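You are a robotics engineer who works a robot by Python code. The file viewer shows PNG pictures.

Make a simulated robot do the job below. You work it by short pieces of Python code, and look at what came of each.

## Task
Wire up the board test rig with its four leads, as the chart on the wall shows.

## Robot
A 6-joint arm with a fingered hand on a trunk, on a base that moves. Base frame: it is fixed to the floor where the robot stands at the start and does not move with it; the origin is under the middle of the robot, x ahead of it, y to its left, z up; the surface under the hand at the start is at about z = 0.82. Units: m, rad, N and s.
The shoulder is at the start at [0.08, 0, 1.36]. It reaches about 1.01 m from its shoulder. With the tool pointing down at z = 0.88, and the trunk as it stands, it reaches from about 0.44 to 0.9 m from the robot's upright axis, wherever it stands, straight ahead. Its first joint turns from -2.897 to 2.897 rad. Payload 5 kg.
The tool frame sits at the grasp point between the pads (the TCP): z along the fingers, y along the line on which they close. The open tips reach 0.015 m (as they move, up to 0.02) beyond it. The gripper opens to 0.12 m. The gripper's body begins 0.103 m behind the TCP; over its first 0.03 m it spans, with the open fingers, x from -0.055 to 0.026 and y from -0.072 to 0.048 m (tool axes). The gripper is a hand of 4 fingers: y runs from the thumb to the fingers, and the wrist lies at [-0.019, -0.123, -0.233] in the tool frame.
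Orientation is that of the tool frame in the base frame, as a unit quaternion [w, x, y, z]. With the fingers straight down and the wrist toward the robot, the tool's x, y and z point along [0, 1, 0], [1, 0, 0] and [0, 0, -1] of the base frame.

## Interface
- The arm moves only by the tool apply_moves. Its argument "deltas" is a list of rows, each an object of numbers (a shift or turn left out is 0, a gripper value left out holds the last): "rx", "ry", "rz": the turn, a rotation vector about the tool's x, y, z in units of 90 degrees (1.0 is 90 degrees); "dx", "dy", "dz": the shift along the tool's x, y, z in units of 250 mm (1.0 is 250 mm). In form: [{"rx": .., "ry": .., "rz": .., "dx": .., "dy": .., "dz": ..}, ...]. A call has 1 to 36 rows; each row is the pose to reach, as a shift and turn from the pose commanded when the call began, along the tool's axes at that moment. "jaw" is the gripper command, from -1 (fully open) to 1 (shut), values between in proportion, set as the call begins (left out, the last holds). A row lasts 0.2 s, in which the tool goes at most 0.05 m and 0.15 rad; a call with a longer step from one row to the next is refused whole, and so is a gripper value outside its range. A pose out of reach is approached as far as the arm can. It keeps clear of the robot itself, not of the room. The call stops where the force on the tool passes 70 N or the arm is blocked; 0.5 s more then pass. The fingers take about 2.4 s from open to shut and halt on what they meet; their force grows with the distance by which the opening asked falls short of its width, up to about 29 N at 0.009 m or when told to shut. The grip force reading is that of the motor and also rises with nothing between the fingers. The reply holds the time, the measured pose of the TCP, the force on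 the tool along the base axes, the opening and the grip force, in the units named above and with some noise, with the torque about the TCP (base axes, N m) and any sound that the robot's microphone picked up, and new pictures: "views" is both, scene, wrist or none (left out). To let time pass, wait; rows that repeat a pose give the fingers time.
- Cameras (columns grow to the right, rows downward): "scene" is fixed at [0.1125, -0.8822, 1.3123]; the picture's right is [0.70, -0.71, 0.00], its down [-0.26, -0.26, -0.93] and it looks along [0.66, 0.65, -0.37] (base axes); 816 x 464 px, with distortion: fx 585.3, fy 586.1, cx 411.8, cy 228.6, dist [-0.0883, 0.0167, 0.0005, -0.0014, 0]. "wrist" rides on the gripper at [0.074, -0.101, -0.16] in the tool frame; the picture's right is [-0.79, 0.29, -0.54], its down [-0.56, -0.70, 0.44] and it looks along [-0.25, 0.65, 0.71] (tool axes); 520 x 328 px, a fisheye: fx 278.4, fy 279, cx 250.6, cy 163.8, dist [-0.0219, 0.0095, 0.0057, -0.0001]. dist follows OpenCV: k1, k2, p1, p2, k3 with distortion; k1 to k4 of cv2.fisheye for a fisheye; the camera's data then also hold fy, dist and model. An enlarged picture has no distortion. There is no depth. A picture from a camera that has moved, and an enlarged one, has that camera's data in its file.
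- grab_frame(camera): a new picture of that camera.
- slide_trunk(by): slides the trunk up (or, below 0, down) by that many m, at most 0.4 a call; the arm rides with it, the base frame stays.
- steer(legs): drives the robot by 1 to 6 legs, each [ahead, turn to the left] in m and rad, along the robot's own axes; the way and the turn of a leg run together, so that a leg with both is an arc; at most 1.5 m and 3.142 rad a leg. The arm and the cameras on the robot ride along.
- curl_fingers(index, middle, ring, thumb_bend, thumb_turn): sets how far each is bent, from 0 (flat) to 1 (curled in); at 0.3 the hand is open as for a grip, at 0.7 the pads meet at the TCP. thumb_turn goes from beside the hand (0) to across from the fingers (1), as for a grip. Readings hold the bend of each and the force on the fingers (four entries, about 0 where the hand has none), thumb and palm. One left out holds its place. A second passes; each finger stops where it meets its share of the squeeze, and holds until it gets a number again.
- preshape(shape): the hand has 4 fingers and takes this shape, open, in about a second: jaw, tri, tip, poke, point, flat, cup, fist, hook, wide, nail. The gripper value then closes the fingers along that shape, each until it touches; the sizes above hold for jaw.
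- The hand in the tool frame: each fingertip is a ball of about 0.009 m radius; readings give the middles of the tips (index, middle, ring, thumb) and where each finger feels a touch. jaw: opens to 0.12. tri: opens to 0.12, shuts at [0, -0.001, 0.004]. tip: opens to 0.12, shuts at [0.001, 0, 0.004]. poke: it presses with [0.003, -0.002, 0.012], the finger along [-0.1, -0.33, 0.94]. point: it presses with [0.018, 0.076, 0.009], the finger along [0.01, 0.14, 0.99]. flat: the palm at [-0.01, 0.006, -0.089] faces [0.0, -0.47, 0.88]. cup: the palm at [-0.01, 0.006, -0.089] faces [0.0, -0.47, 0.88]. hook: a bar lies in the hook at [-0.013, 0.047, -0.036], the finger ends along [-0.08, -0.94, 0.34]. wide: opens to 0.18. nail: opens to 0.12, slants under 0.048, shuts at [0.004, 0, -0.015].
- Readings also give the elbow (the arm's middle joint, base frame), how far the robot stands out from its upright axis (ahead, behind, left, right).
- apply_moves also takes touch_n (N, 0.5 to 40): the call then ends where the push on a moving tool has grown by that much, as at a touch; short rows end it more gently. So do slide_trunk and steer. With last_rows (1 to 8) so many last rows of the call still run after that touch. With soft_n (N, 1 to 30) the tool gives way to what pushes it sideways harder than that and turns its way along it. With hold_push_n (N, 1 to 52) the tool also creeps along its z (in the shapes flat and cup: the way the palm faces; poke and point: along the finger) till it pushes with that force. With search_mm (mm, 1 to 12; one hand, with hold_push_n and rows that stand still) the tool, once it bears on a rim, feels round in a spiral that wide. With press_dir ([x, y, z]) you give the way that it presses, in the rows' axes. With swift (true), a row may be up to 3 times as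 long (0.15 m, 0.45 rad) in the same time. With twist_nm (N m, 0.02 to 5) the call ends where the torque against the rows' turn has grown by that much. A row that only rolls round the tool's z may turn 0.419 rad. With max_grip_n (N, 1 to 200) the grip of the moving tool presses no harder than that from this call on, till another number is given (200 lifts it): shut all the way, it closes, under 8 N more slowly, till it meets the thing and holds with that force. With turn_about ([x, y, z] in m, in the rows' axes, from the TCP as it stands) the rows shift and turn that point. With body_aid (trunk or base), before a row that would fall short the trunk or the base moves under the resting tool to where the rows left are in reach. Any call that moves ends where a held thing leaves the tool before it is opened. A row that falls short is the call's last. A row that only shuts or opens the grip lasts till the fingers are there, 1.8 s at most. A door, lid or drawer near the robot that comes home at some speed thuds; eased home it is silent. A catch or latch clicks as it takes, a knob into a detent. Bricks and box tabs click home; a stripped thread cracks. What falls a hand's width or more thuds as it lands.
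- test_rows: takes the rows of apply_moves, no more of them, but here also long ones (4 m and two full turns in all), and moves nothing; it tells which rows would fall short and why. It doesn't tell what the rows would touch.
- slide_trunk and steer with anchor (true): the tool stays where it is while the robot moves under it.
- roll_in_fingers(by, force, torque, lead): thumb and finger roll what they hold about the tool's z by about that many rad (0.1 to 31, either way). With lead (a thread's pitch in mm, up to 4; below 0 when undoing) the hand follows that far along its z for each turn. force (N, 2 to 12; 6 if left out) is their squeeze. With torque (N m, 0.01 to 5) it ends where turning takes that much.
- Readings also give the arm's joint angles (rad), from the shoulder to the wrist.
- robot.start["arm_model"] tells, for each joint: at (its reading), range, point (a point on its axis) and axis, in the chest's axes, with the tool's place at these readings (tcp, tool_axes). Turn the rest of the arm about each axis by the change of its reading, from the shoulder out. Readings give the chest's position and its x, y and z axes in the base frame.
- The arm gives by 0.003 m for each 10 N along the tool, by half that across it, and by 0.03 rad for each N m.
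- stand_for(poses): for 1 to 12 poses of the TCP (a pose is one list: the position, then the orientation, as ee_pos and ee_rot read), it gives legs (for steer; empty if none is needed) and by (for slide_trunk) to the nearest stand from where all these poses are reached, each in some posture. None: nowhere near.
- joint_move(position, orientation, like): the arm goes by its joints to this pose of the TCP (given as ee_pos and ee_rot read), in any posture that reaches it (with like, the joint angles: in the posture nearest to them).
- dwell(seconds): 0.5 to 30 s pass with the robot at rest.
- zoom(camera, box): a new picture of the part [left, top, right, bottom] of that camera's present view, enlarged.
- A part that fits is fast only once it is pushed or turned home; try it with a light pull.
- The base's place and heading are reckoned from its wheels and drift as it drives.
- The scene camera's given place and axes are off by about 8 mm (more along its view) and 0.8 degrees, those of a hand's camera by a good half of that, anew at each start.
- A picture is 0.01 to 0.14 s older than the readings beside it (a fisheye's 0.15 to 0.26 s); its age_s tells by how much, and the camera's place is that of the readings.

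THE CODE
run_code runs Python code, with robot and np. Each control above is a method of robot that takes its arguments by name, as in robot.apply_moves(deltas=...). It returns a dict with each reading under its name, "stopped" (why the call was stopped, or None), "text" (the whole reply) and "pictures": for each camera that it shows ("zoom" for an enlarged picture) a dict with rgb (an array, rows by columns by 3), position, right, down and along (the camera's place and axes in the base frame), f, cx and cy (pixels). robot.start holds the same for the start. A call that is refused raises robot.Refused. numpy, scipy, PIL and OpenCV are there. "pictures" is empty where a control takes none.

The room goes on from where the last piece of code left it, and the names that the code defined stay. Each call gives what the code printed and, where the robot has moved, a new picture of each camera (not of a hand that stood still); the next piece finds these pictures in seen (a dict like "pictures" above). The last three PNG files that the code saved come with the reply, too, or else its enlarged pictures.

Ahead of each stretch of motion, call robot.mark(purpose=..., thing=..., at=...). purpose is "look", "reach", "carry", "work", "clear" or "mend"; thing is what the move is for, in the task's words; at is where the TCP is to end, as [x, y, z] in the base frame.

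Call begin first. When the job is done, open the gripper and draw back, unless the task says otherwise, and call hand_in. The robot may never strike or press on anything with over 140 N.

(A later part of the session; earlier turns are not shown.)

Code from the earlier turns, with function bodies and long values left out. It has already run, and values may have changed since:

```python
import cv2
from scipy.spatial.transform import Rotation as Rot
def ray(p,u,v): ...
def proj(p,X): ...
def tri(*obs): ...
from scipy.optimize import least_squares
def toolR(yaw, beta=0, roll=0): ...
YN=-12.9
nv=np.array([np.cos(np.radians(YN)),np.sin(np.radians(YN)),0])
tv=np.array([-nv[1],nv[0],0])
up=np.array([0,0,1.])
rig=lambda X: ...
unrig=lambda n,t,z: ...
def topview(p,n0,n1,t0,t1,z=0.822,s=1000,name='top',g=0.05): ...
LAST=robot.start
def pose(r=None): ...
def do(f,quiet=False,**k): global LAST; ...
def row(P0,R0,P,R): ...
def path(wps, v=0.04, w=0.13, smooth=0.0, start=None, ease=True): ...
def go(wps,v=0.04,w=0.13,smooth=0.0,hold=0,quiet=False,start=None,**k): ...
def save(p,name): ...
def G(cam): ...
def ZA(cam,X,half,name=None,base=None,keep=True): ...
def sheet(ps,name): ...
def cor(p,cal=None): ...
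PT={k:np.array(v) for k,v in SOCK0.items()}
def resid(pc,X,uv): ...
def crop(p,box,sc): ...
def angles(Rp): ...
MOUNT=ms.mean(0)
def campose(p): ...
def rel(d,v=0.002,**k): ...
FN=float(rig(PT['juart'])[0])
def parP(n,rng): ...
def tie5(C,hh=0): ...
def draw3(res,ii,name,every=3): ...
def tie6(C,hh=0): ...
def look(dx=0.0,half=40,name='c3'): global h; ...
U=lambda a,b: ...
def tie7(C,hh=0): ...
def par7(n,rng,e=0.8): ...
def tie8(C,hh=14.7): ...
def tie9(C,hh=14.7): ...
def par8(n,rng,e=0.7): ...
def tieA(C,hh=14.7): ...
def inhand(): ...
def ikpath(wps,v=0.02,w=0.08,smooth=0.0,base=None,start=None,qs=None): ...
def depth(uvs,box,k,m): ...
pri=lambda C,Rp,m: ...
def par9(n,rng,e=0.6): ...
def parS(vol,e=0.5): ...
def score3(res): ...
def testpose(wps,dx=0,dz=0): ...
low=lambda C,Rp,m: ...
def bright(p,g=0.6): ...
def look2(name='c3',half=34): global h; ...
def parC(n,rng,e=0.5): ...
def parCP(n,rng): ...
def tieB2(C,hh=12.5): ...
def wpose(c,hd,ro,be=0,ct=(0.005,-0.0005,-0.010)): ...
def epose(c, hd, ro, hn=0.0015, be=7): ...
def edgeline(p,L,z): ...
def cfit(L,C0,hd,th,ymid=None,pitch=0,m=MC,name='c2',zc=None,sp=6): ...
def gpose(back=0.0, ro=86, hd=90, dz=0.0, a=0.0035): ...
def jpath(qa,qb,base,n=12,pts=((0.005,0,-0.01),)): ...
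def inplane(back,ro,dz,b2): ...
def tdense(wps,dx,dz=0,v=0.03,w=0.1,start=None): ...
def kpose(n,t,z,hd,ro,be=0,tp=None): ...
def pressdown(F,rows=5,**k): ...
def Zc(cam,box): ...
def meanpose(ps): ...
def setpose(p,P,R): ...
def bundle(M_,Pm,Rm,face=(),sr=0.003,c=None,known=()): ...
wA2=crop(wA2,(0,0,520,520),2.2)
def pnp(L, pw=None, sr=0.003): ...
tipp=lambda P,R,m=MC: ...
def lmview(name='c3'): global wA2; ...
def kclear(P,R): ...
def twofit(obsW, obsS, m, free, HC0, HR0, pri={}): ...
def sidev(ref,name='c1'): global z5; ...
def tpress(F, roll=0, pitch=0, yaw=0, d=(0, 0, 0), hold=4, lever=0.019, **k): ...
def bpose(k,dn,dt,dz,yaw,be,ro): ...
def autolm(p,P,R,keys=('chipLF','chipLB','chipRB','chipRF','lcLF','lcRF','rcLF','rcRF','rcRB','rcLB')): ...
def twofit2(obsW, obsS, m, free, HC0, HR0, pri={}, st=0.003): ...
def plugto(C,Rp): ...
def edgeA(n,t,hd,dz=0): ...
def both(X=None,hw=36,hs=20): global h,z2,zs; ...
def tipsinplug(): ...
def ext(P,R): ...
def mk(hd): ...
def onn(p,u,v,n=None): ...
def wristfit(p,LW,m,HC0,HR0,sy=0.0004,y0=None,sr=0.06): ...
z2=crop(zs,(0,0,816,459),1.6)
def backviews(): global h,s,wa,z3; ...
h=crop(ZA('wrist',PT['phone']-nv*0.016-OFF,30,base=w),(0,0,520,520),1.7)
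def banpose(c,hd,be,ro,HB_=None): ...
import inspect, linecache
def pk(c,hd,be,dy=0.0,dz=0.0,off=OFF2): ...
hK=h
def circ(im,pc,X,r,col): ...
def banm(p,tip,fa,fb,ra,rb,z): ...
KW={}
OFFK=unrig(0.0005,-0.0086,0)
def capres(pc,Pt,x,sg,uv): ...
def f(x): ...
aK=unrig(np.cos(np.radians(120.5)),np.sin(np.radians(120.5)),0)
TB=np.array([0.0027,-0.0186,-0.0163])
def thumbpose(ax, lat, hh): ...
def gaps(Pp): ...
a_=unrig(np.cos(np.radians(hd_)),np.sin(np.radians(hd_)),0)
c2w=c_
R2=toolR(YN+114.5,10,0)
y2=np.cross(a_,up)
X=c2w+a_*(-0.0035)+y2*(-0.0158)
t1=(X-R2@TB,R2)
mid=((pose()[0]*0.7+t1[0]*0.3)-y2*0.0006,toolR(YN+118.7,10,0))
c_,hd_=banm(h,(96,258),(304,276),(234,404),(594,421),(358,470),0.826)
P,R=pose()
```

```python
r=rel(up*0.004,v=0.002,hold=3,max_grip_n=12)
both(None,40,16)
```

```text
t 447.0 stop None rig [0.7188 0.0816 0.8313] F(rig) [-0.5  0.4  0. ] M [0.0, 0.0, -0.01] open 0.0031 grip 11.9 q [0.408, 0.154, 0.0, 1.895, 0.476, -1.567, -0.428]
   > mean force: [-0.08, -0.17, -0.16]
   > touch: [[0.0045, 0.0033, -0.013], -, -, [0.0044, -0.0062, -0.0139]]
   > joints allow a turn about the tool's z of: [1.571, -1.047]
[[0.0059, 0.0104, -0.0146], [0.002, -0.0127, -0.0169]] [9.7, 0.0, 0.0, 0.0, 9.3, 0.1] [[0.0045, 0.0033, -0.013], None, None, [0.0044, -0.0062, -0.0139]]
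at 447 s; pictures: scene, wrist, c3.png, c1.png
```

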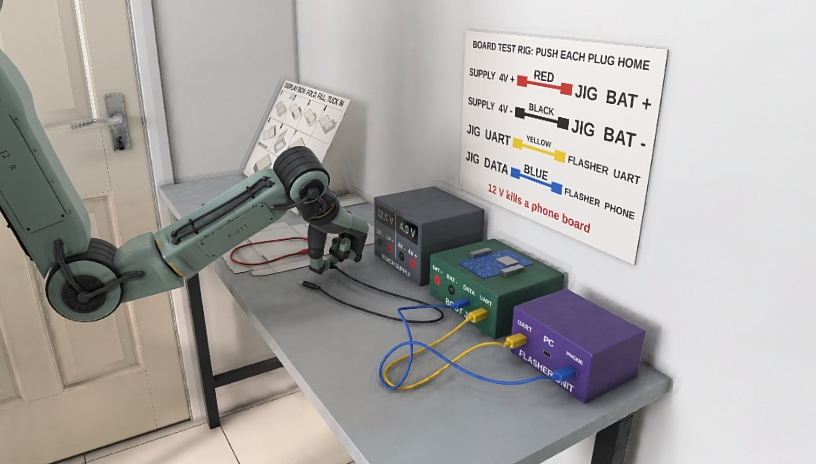

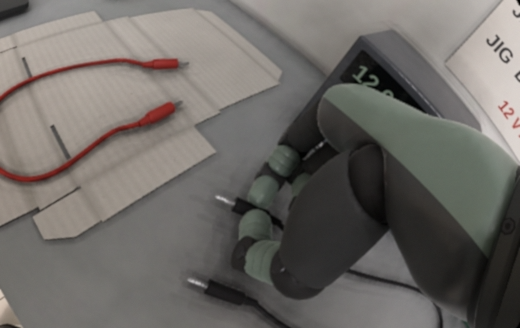

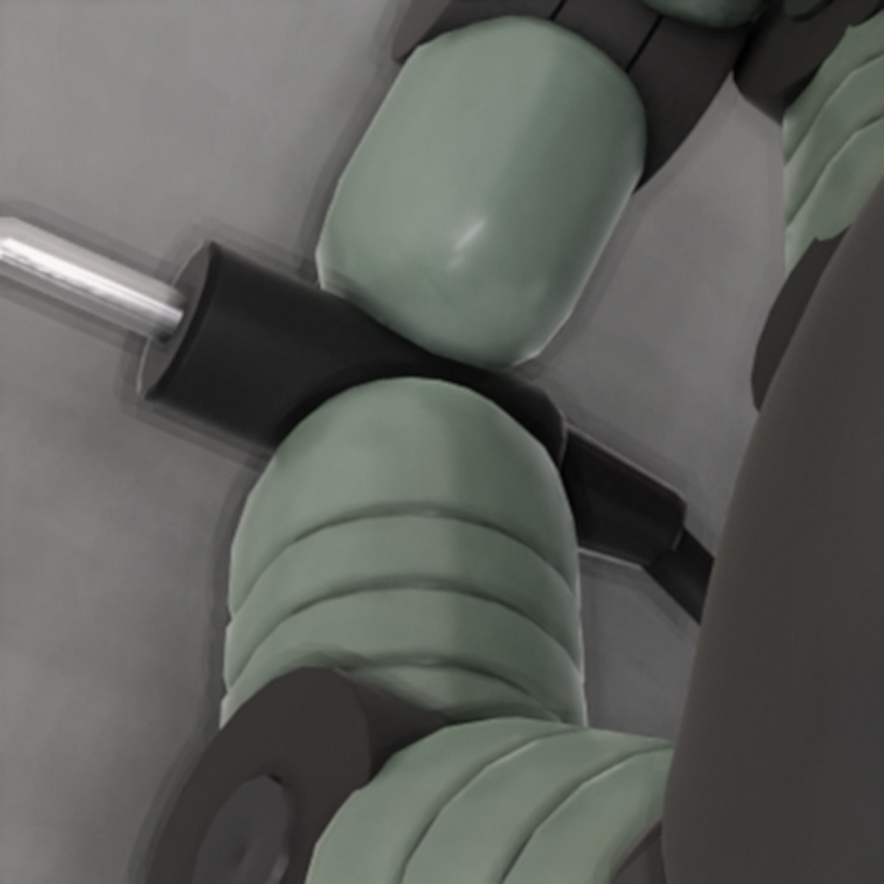

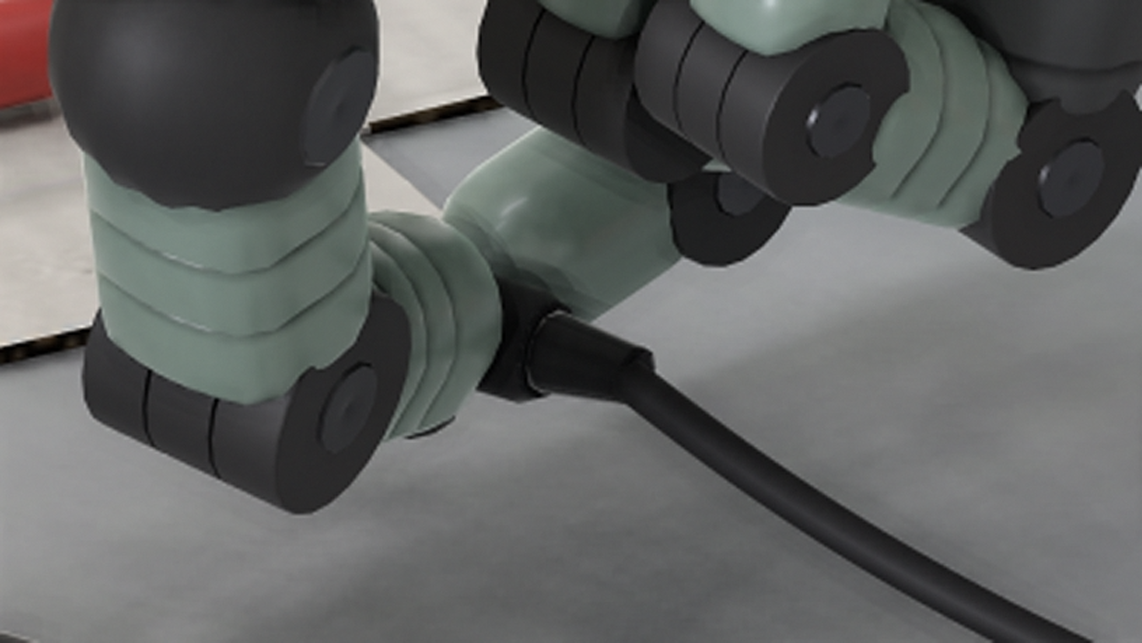

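```python
BP=dict(tip=0.0137,rear=-0.0265,boot=-0.0360)
def banfit(obs,F0,a0,pin=None,sp=0.0008,st=0.002,sa=0.3,quiet=False):
    # obs: list of (picture, P, R, shiftable, [(kind,uv,sigma)]); front-face centre F and axis a in the tool frame
    e1=np.cross(a0,[0,0,1.]);e1/=np.linalg.norm(e1);e2=np.cross(a0,e1)
    def un(x): a=a0+e1*x[3]+e2*x[4];return x[:3],a/np.linalg.norm(a)
    def f(x):
        F,a=un(x);out=[]
        for p,P,R,shf,L in obs:
            pc=cor(p);Fw=P+R@F+(x[5:8] if shf else 0);aw=R@a
            for kind,uv,sg in L:
                if kind in BP: out+=list(resid(pc,Fw+aw*BP[kind],uv)/sg)
                elif kind=='front': out+=list(resid(pc,Fw,uv)/sg)
                elif kind in('side','pin'):
                    o,d=ray(pc,*uv);n_=np.cross(d,aw);n_/=np.linalg.norm(n_);out.append((abs((Fw-o)@n_)-(0.006 if kind=='side' else 0.002))/sg)
                elif kind in('rim','rimr'):
                    ax=0 if kind=='rim' else BP['rear']+0.0013;o,d=ray(pc,*uv);n_=np.cross(d,aw);n_/=np.linalg.norm(n_);C=Fw+aw*ax
                    out+=list(resid(pc,C-n_*np.sign((C-o)@n_)*0.006,uv)/sg)
        if pin is not None: out+=list(np.cross(pin-F,a)/sp)
        return np.r_[out,x[5:8]/st,x[3:5]/sa]
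    s_=least_squares(f,np.r_[F0,0,0,0,0,0],x_scale=[.001]*3+[.02]*2+[.001]*3);F,a=un(s_.x);sd=np.sqrt(np.diag(np.linalg.inv(s_.jac.T@s_.jac)))
    if not quiet: print('front(tool)',(F*1000).round(1),'left %.1f up %.1f'%(-np.degrees(np.arcsin(a[1])),-np.degrees(np.arctan2(a[2],a[0]))),'sd',(sd[:3]*1000).round(2),np.degrees(sd[3:5]).round(1),'shift',(rig(s_.x[5:8])*1000).round(1),'res',s_.fun.round(1))
    return F,a,s_.x[5:8]
def tpin():
    t=LAST['touch'];return (np.array(t[0])+np.array(t[3]))/2
def bdraw(p,P,R,F,a):
    pc=cor(p);im=p['rgb'].copy();e1=np.cross(a,[0,0,1.]);e1/=np.linalg.norm(e1);e2=np.cross(a,e1)
    for ax,r_ in ((0.0125,0.002),(0,0.002),(0,0.006),(BP['rear']+0.0013,0.006),(BP['boot'],0.003)):
        for t_ in np.linspace(0,2*np.pi,int(r_*5000)+4):
            u,v=proj(pc,P+R@(F+a*ax+r_*(e1*np.cos(t_)+e2*np.sin(t_))));cv2.circle(im,(int(round(u)),int(round(v))),1,(255,255,0),-1)
    return dict(rgb=im)
def wview(hw=40,dx=0.008):
    global h
    P,R=pose();h=crop(ZA('wrist',P+R@(tpin()+[dx,0,0]),hw),(0,0,520,520),1.9);save(h,'c3')
wview()
```

```text
at 447 s; pictures: c3.png
```

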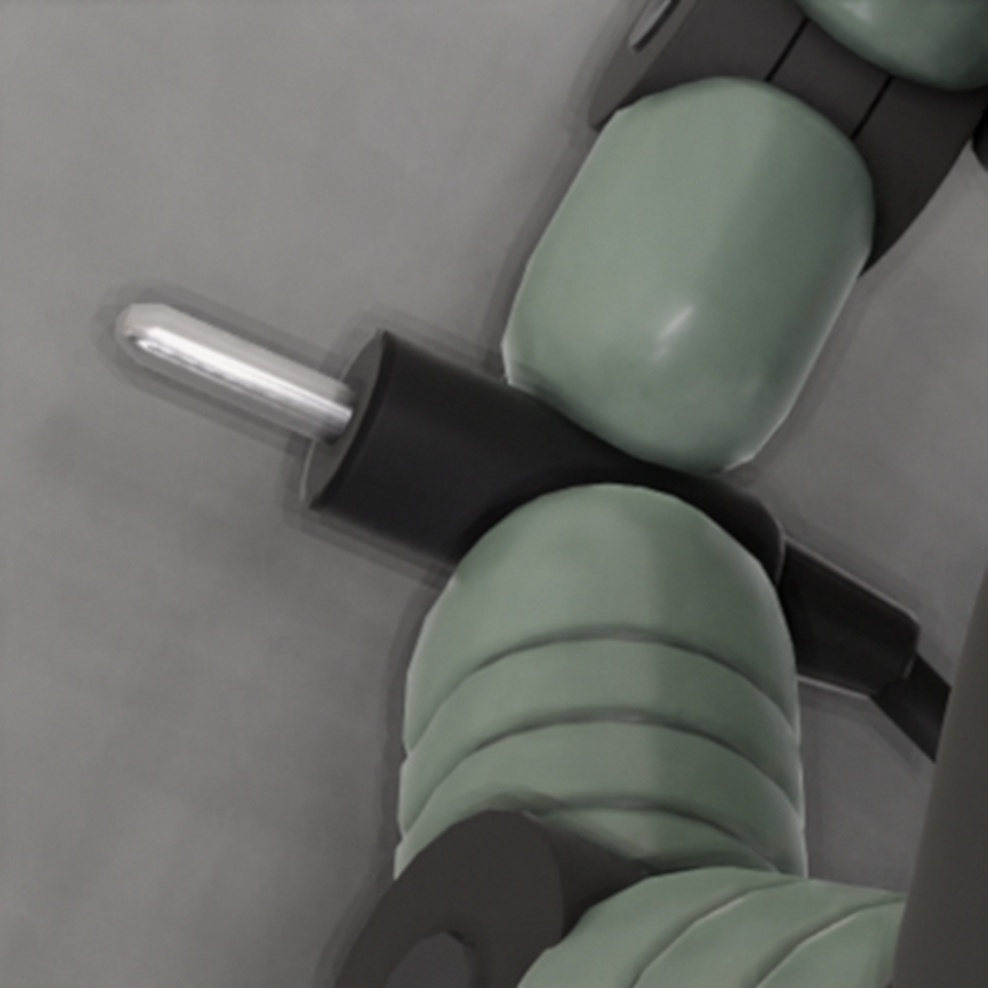

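```python
Pw,Rw=campose(h);P,R=pose()
LW=[('tip',(121,322),0.0002),('rim',(385,331),0.0002),('rim',(307,506),0.0002),('side',(500,380),0.0002),('side',(450,568),0.0002),('boot',(897,660),0.0004)]
LS=[('boot',(639,376),0.0003),('rear',(549,353),0.0003)]
BF,BA,_=banfit([(h,Pw,Rw,0,LW),(z2,P+OFFK,R,1,LS)],np.array([0.02,-0.002,-0.013]),np.array([1.,0,0]),pin=tpin())
sheet([bdraw(h,Pw,Rw,BF,BA)],'c3');print(angles(np.c_[R@BA,R[:,1],R[:,2]]))
```

```text
front(tool) [19.2 -2.9 -9.5] left 5.0 up -9.1 sd [0.31 0.55 0.83] [1.1 1.7] shift [-1.5  0.7  0.3] res [ 0.1 -0.2  0.9 -3.4 -1.2  3.4 -3.2 -3.3  0.7 -0.3 -0.8  0.1  0.9 -0.  -0.1 -1.9 -0.1 -0.6  0.5  0.2  0.3 -0.5]
yaw(rig) 119.4 pitch 1.2 left side up -0.2
at 447 s; pictures: c3.png
```

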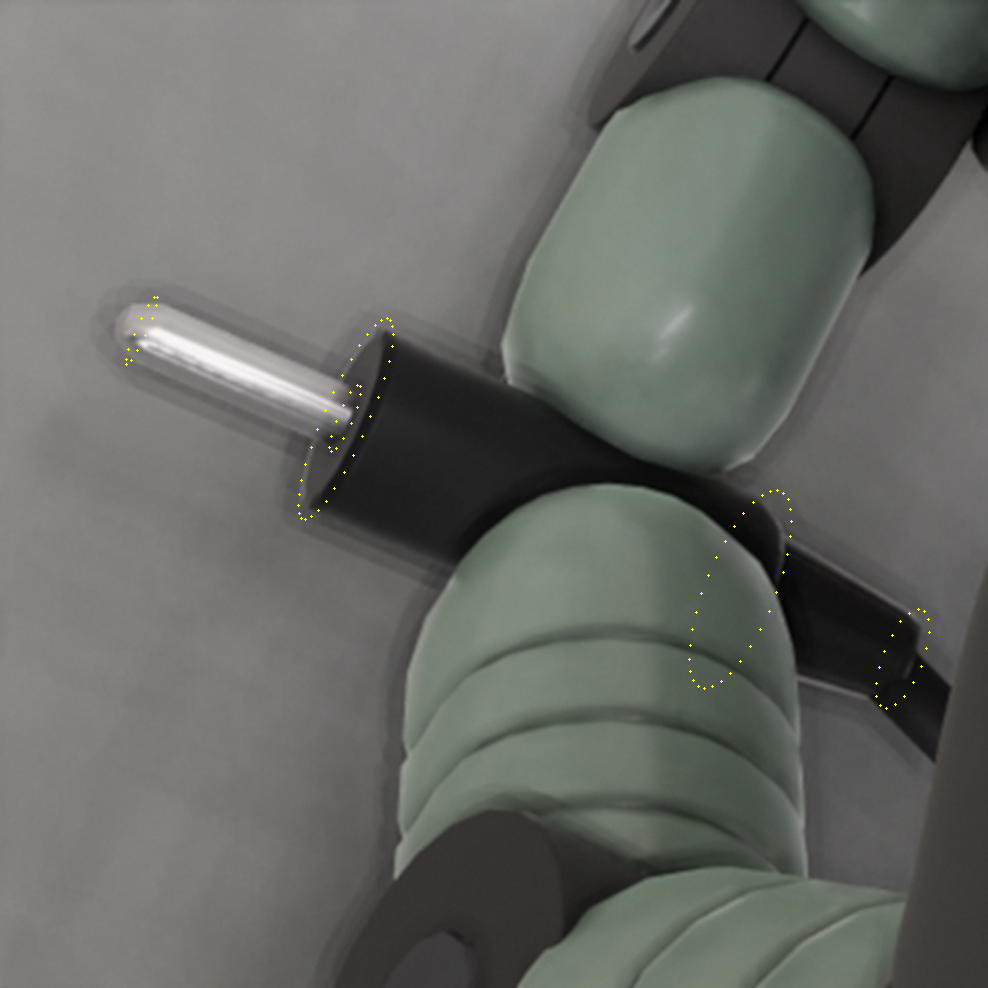

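```python
src=inspect.getsource(banfit).replace("0.006 if kind=='side' else 0.002","0.0053 if kind=='side' else 0.0018").replace("(C-o)@n_)*0.006","(C-o)@n_)*0.0053");exec(src)
src=inspect.getsource(bdraw).replace("0.006","0.0053").replace("0.002)","0.0018)");exec(src)
BF,BA,_=banfit([(h,Pw,Rw,0,LW),(z2,P+OFFK,R,1,LS)],np.array([0.02,-0.002,-0.013]),np.array([1.,0,0]),pin=tpin())
W=[(unrig(0.725,0.066,0.858),toolR(YN+96,10,0)),(unrig(0.742,0.002,0.866),toolR(YN+45,14,-2)),(unrig(0.768,-0.078,0.856),toolR(YN-2,19,-6))]
ikpath(W,v=0.02,w=0.11,smooth=0.8)
P,R=pose();pl=path(W,0.02,0.11,0.8,None);t_=robot.test_rows(deltas=[row(P,R,p_,R_) for p_,R_ in pl])['text'][:100];print(t_)
if 'every' in t_:
    r=go(W,v=0.02,w=0.11,smooth=0.8,hold=1);cur=W[-1]
    print(r['fingertips'][::3],r['finger forces'],r.get('touch'))
    s=G('scene');topview(cor(s),0.52,0.88,-0.42,0.32,z=0.824,s=1500,name='top');wview()
```

```text
front(tool) [ 19.8  -3.8 -11.1] left 6.1 up -7.1 sd [0.31 0.54 0.83] [1.  1.6] shift [-1.1  0.4 -0.1] res [ 0.  -0.3 -0.2 -0.4  0.1  0.5  0.1 -0.   0.2 -0.4 -0.6  0.4  0.7 -0.4  0.1 -0.6 -0.9 -0.5  0.3 -0.   0.4 -0.4]
rows 20 maxerr 0.0000 qmin [ 0.19  0.07  0.    1.76 -0.77 -1.67 -0.38] qmax [ 0.41  0.25  0.    2.08  0.45 -1.45  1.52] maxstep 0.11 elbow low z,n [0.929 0.285]
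every row is in reach
fingertips at the last pose, as now bent (base frame): [[0.73, -0.254, 0.875],
t 451.6 stop None rig [ 0.7678 -0.0761  0.8594] F(rig) [-0.4  0.6  0.2] M [0.02, -0.01, 0.03] open 0.003 grip 11.9 q [0.185, 0.243, 0.0, 1.773, -0.778, -1.676, 1.518]
   > touch: [[0.0044, 0.0028, -0.0128], -, -, [0.0039, -0.0062, -0.0135]]
   > joints allow a turn about the tool's z of: [0.524, -3.316]
[[0.0059, 0.0104, -0.0146], [0.002, -0.0127, -0.0169]] [9.6, 0.0, 0.0, 0.0, 9.3, 0.0] [[0.0044, 0.0028, -0.0128], None, None, [0.0039, -0.0062, -0.0135]]
at 452 s; pictures: scene, wrist, top.png, c3.png
```

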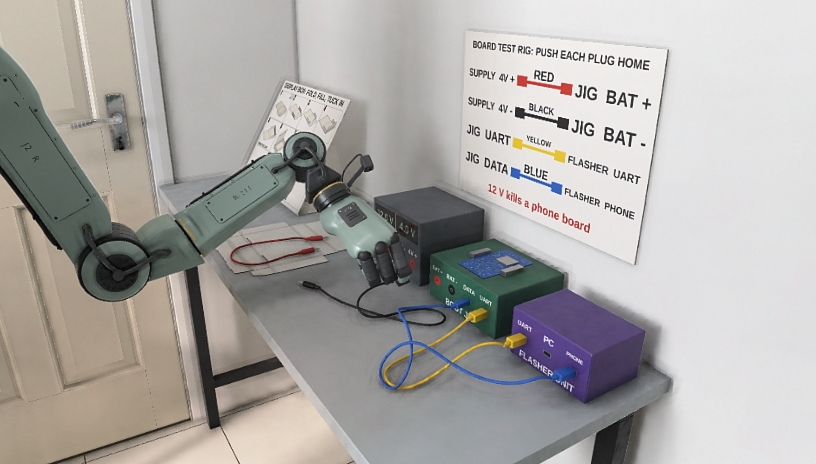

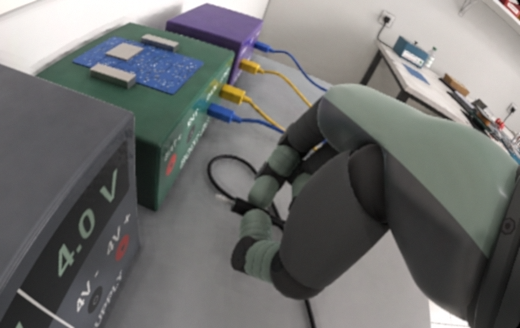

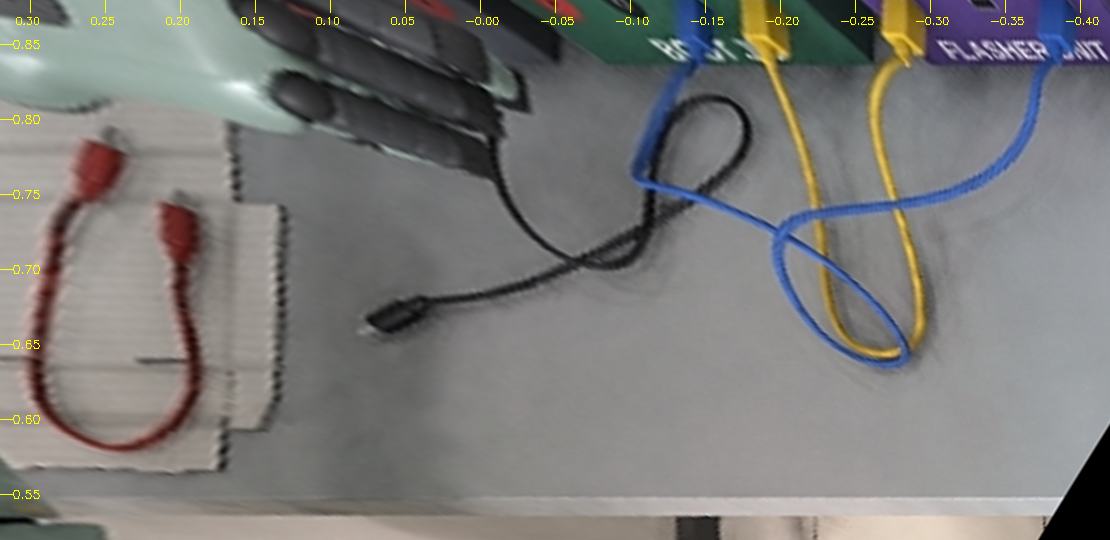

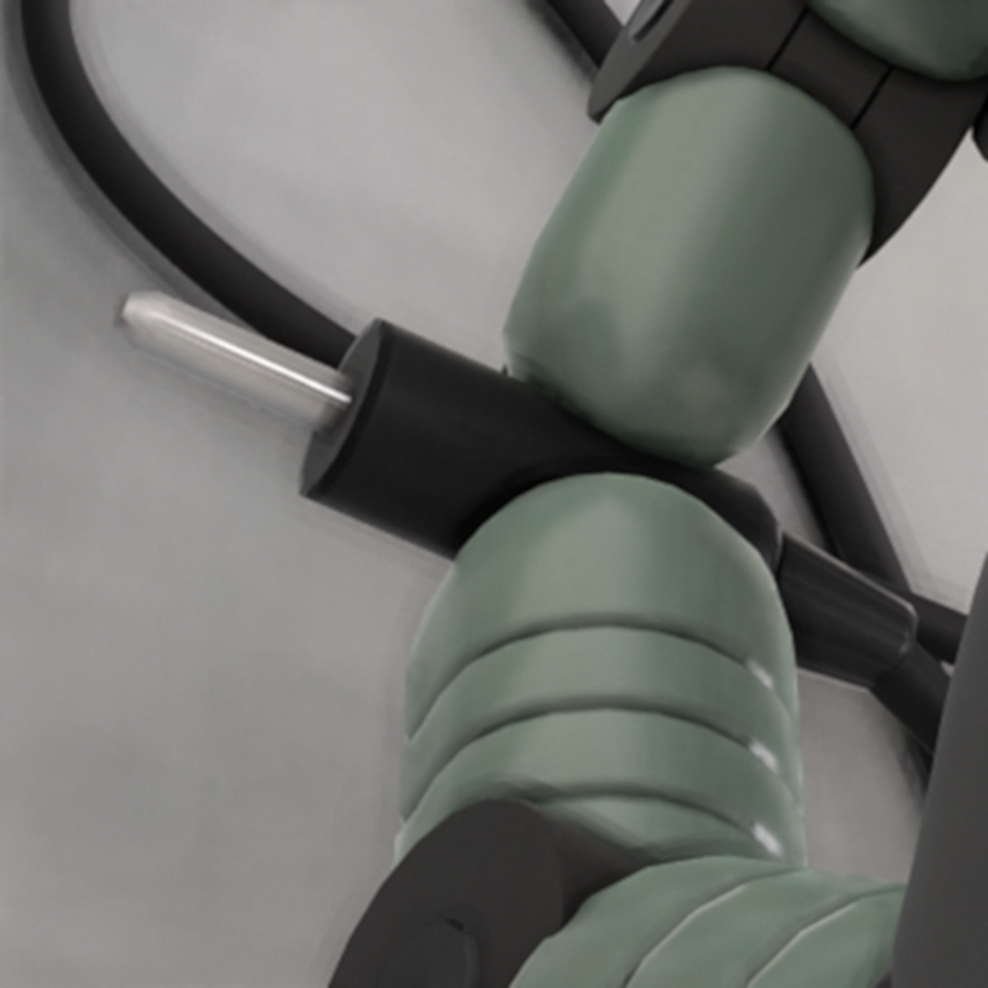

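```python
w=G('wrist');wB=crop(Zc('wrist',[150,60,310,220]),(0,0,520,520),2.0);save(wB,'c2')
lmview('c3')
zs=ZA('scene',unrig(0.78,-0.15,0.86),42,base=s);z2=crop(zs,(0,0,816,459),1.5);save(z2,'c1')
```

```text
at 452 s; pictures: c2.png, c3.png, c1.png
```

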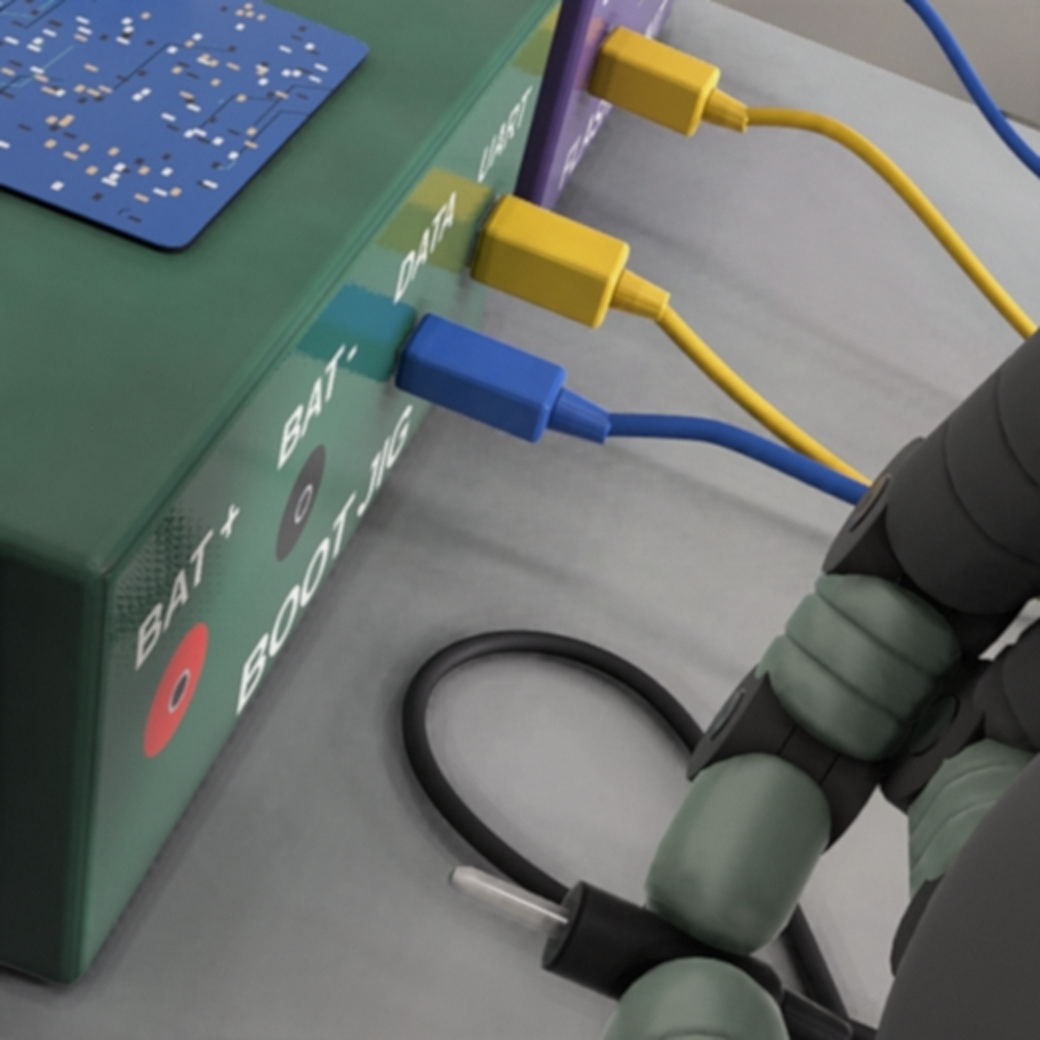

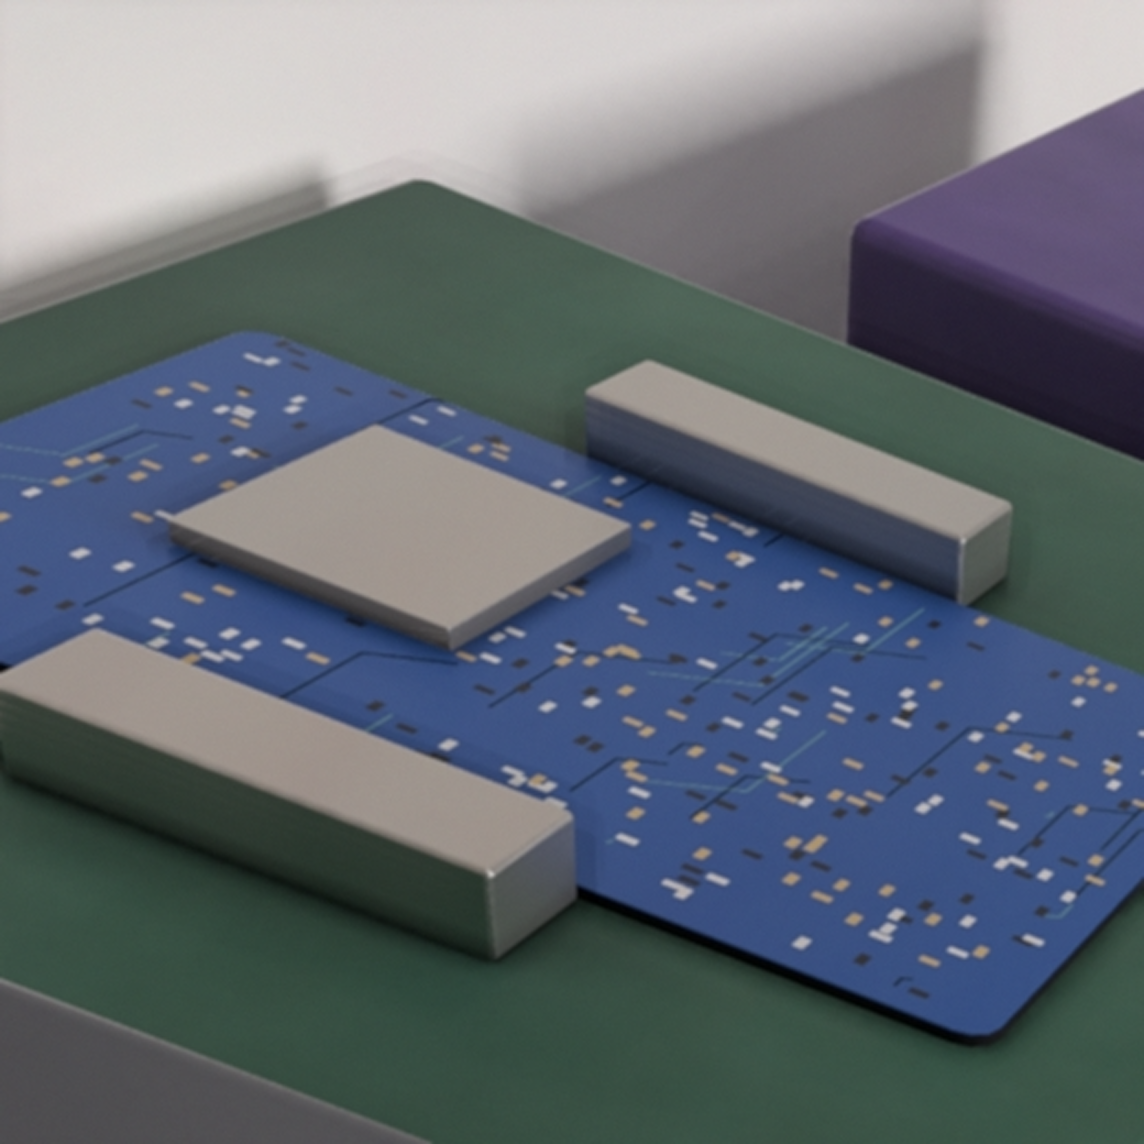

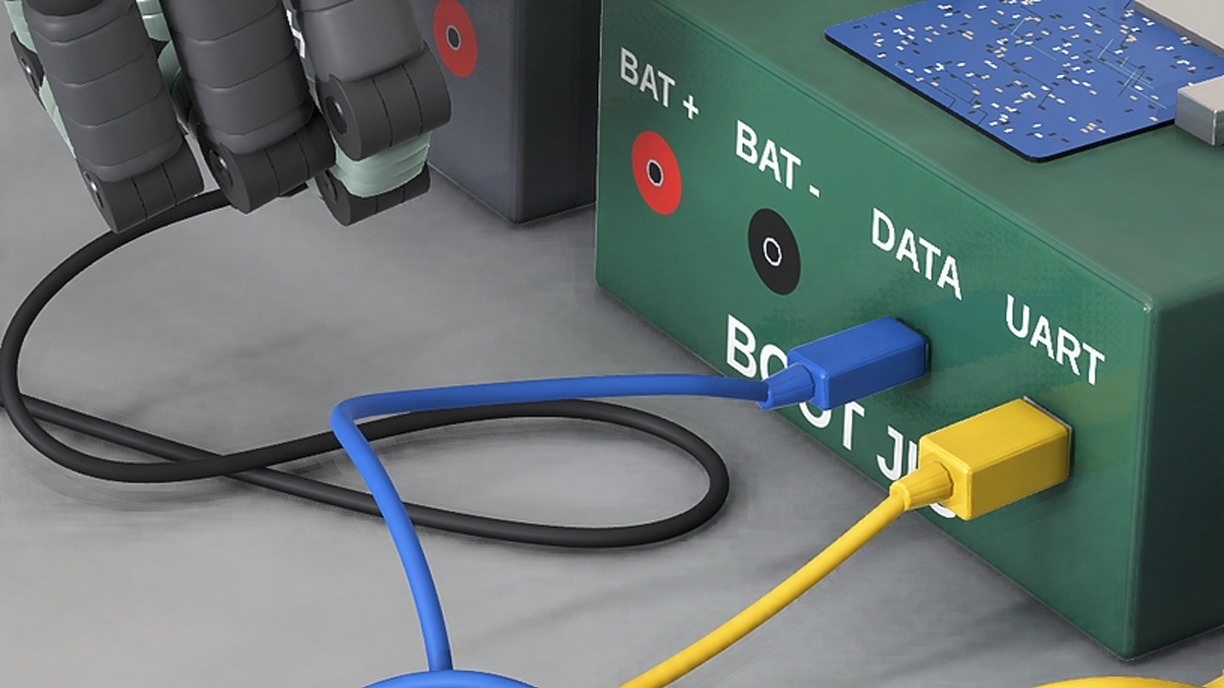

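```python
Lm=[('chipLF',wA2,(450,629)),('chipLB',wA2,(171,521)),('chipRB',wA2,(376,426)),('chipRF',wA2,(629,523)),('lcLF',wA2,(491,873)),('lcRF',wA2,(571,813)),('rcLF',wA2,(961,540)),('rcRF',wA2,(1011,506)),('rcRB',wA2,(648,361)),('rcLB',wA2,(587,392))]
Pb,Rb_=pnp(Lm)
Ls=[(PT['batp'],wB,(180,691)),(PT['batm'],wB,(303,504))]
Pb,Rb_=pnp(Lm+Ls)
wT=cor(setpose(wB,Pb,Rb_))
for k,uw,us in (('batp',(180,691),(655,173)),('batm',(303,504),(772,252))):
    X,e=tri((wT,*uw),(cor(z2),*us));print(k,rig(X),e,rig(PT[k]),rig(onn(z2,*us,n=FN)))
cs=[(765,393),(700,384),(600,387),(500,393),(400,401),(345,412)]
cw=[(610,427),(660,425),(705,428),(760,449),(810,473),(855,494)]
from scipy.interpolate import interp1d
cwf=interp1d(np.linspace(0,1,len(cw)),np.array(cw).T)
for us in cs:
    best=min([(tri((wT,*cwf(u)),(cor(z2),*us)),u) for u in np.linspace(0,1,101)],key=lambda t:sum(t[0][1]));print(us,rig(best[0][0]),best[0][1],best[1])
print(rig(Pb),angles(Rb_))
```

```text
off(rig) mm [-1.54 -4.77  0.67] rot [-0.09 -0.04 -0.03] sd [0.37 0.77 0.62] res [-0.1  0.  -0.7 -0.   1.4 -0.3  0.4  1.  -0.  -0.   0.2  0.4 -0.3 -0.4 -0.5 -0.1  0.3 -0.6 -0.6 -0.1]
off(rig) mm [ 0.04 -4.77 -0.95] rot [-0.1  -0.44 -0.38] sd [0.18 0.43 0.45] res [ 0.5  0.2 -1.   1.1  0.9  0.5  0.7  0.9  2.  -0.3  2.1 -0.1  0.7 -1.7  0.4 -1.5 -0.2 -0.6 -1.  -0.  -2.4  1.1 -2.4  0.4]
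batp [ 0.8391 -0.1044  0.8574] [0.0001, 0.0001] [ 0.8394 -0.1039  0.8573] [ 0.8395 -0.1039  0.8571]
batm [ 0.8391 -0.1463  0.8573] [0.0001, 0.0001] [ 0.8394 -0.1459  0.8573] [ 0.8395 -0.1458  0.857 ]
(765, 393) [ 0.8031 -0.1925  0.8568] [0.0005, 0.0005] 0.0
(700, 384) [ 0.7884 -0.192   0.8632] [0.0, 0.0] 0.38
(600, 387) [ 0.7687 -0.1869  0.8659] [0.0001, 0.0001] 0.81
(500, 393) [ 0.7569 -0.1797  0.867 ] [0.0056, 0.0056] 1.0
(400, 401) [ 0.7494 -0.1718  0.8675] [0.0147, 0.0147] 1.0
(345, 412) [ 0.7449 -0.1686  0.8671] [0.02, 0.02] 1.0
[ 0.7684 -0.0825  0.8578] yaw(rig) -0.1 pitch 19.6 left side up 6.3
at 452 s; pictures: none, as the robot has not moved
```

```python
hC=h
P,R=pose()
hz=crop(ZA('wrist',P+R@(BF+BA*0.003),20),(0,0,520,520),1.9);save(bright(hz,0.5),'c3')
u,v=proj(cor(hK),KW['k2'][0]+aK*0.01325);hk2=crop(hK,(int(u)-170,int(v)-130,int(u)+90,int(v)+130),3.6);save(bright(hk2,0.5),'c2')
```

```text
at 452 s; pictures: c3.png, c2.png
```

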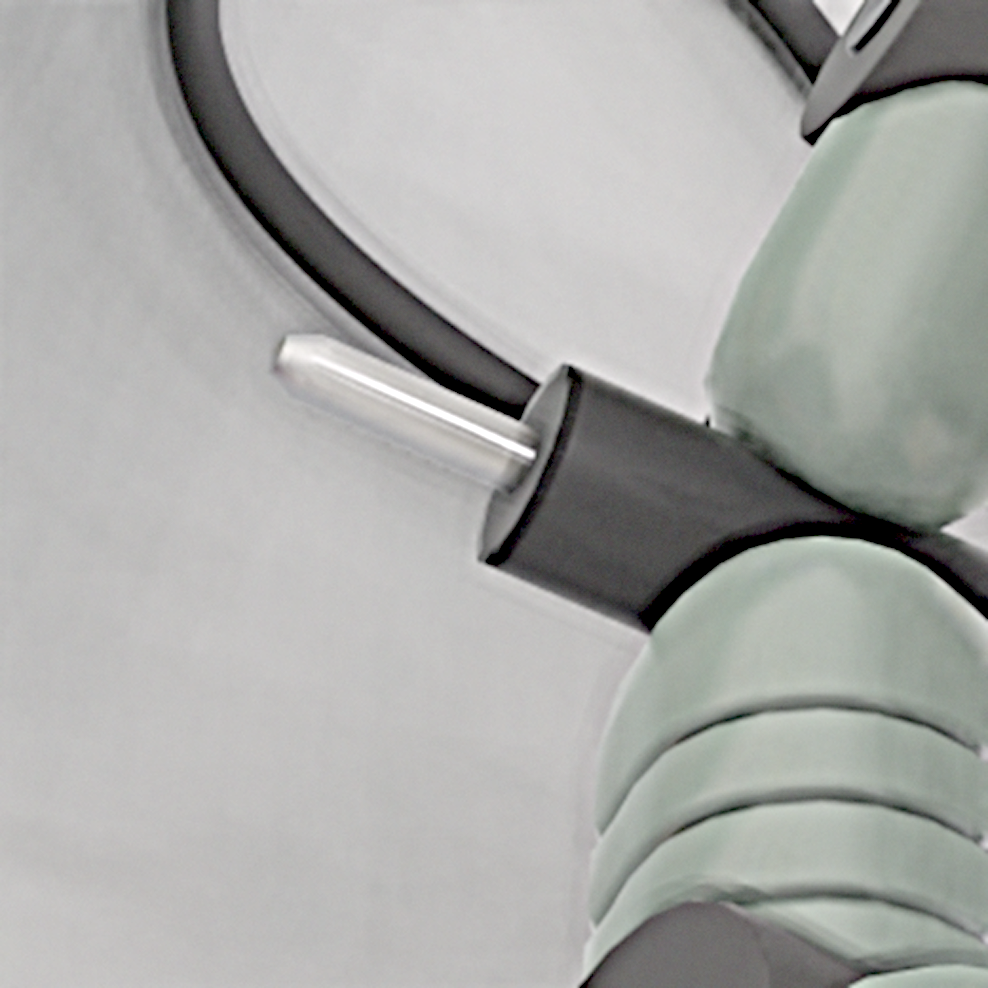

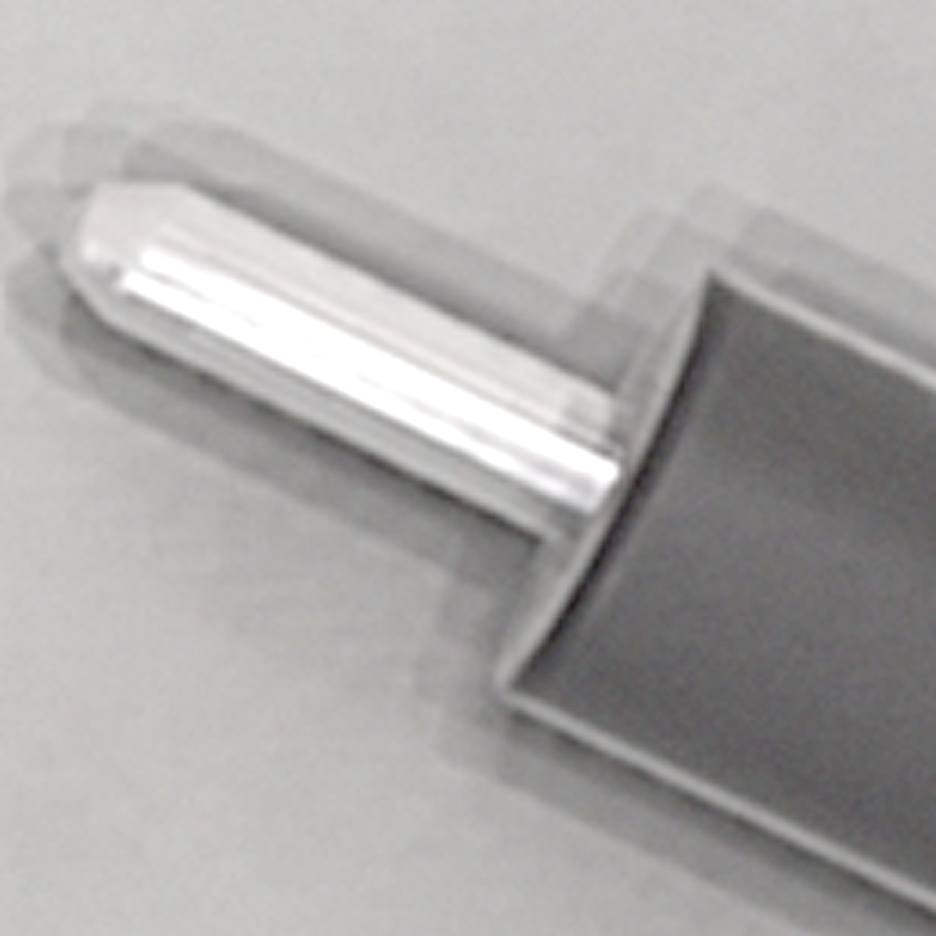

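```python
def tpiv():
    t=LAST['touch'];f=LAST['fingertips'];o=[]
    for i,k in ((0,0.37),(3,0.335)): o.append((np.array(t[i])-k*np.array(f[i]))/(1-k))
    X=(o[0]+o[1])/2;X[1]=(t[0][1]+t[3][1])/2;return X
Pz,Rz=campose(hz);Pc,Rc=campose(hC);print(tpiv())
LWz=[('tip',(282,354),0.0002),('rim',(568,365),0.0002),('rim',(480,562),0.0002),('side',(705,424),0.0002),('side',(650,633),0.0002)]
BF,BA,_=banfit([(hz,Pz,Rz,0,LWz),(hC,Pc,Rc,0,[('boot',(893,652),0.0004)])],BF,BA,pin=tpiv(),sp=0.0005,sa=0.03)
d_=MOUNT[:3]-BF;print(np.degrees(np.arcsin(d_@BA/np.linalg.norm(d_))),'tip',(BF+BA*BP['tip'])*1000)
def sockban(k,gap,ro=0,pitch=0,yaw=0,d=(0,0,0)):
    # true tool pose with the pin's tip gap before socket k; ro + = thumb down
    a=np.cos(np.radians(pitch))*(nv*np.cos(np.radians(yaw))+tv*np.sin(np.radians(yaw)))+up*np.sin(np.radians(pitch))
    yv=np.cross(-up,a);yv/=np.linalg.norm(yv);yv=Rot.from_rotvec(-a*np.radians(ro)).apply(yv)
    yt=np.array([0,1.,0])-BA*BA[1];yt/=np.linalg.norm(yt)
    R=np.c_[a,yv,np.cross(a,yv)]@np.c_[BA,yt,np.cross(BA,yt)].T
    return PT[k]-nv*gap+unrig(*d)-R@(BF+BA*BP['tip']),R
for g in (0.008,-0.0137):
    p_,R_=sockban('batm',g,10,0,-2);print(rig(p_),angles(R_),'idx knuckle',rig(p_+R_@[0.005,0.029,-0.0185]),'idx ball',rig(p_+R_@LAST['fingertips'][0]),'thumb ball',rig(p_+R_@LAST['fingertips'][3]),'thumb kn',rig(p_+R_@[0,-0.038,-0.024]))
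```

```text
[ 0.0042 -0.0017 -0.0118]
front(tool) [19.4 -3.1 -9.8] left 5.5 up -7.2 sd [0.21 0.35 0.53] [0.8 1.1] shift [0. 0. 0.] res [-1.  -0.4  0.6 -0.   0.8  0.   0.3 -0.3 -0.3 -0.4 -0.  -0.   0.2  0.   0.   0.  -0.4 -0.1]
13.577162495872098 tip [32.9614 -4.4223 -8.1061]
[ 0.7993 -0.1483  0.8455] yaw(rig) -6.2 pitch 8.1 left side up 10.0 idx knuckle [ 0.7983 -0.1736  0.8693] idx ball [ 0.802  -0.1563  0.8624] thumb ball [ 0.8009 -0.1329  0.8601] thumb kn [ 0.8014 -0.1066  0.8623]
[ 0.821  -0.1483  0.8455] yaw(rig) -6.2 pitch 8.1 left side up 10.0 idx knuckle [ 0.82   -0.1736  0.8693] idx ball [ 0.8237 -0.1563  0.8624] thumb ball [ 0.8226 -0.1329  0.8601] thumb kn [ 0.8231 -0.1066  0.8623]
at 452 s; pictures: none, as the robot has not moved
```

```python
Pb,Rb_=pnp(Lm+Ls,sr=0.002)
W=[sockban('batm',0.022,9,5,-1,(0,0.012,0.002)),sockban('batm',0.008,10,0,-2)]
r=go(W,v=0.014,w=0.06,smooth=0.8,hold=1,start=(Pb,Rb_),touch_n=3);cur=W[-1]
print(r['fingertips'][::3],r['finger forces'],r.get('touch'))
lmview('c2');wview(44,0.014)
s=G('scene');z2=crop(ZA('scene',PT['batm']-nv*0.03,24,base=s),(0,0,816,459),1.5);save(z2,'c1')
```

```text
off(rig) mm [-0.15 -4.71 -0.54] rot [-0.06 -0.33 -0.35] sd [0.17 0.39 0.38] res [ 0.6  0.2 -0.7  0.9  1.1  0.2  0.9  0.8  1.9 -0.   2.1  0.2  0.8 -1.5  0.5 -1.4  0.  -0.8 -0.7 -0.2 -3.   1.3 -3.   0.7]
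t 455.2 stop None rig [ 0.798  -0.142   0.8442] F(rig) [0.1 0.2 0.5] M [0.0, 0.0, -0.03] open 0.003 grip 12.2 q [0.279, 0.457, 0.0, 1.414, -0.84, -1.721, 1.48]
   > touch: [[0.0055, 0.0048, -0.0131], -, -, [0.0041, -0.0059, -0.0131]]
   > joints allow a turn about the tool's z of: [0.698, -3.84]
[[0.0059, 0.0104, -0.0146], [0.002, -0.0127, -0.0169]] [10.4, 0.1, 0.0, 0.0, 10.0, 0.0] [[0.0055, 0.0048, -0.0131], None, None, [0.0041, -0.0059, -0.0131]]
at 455 s; pictures: scene, wrist, c2.png, c3.png, c1.png
```

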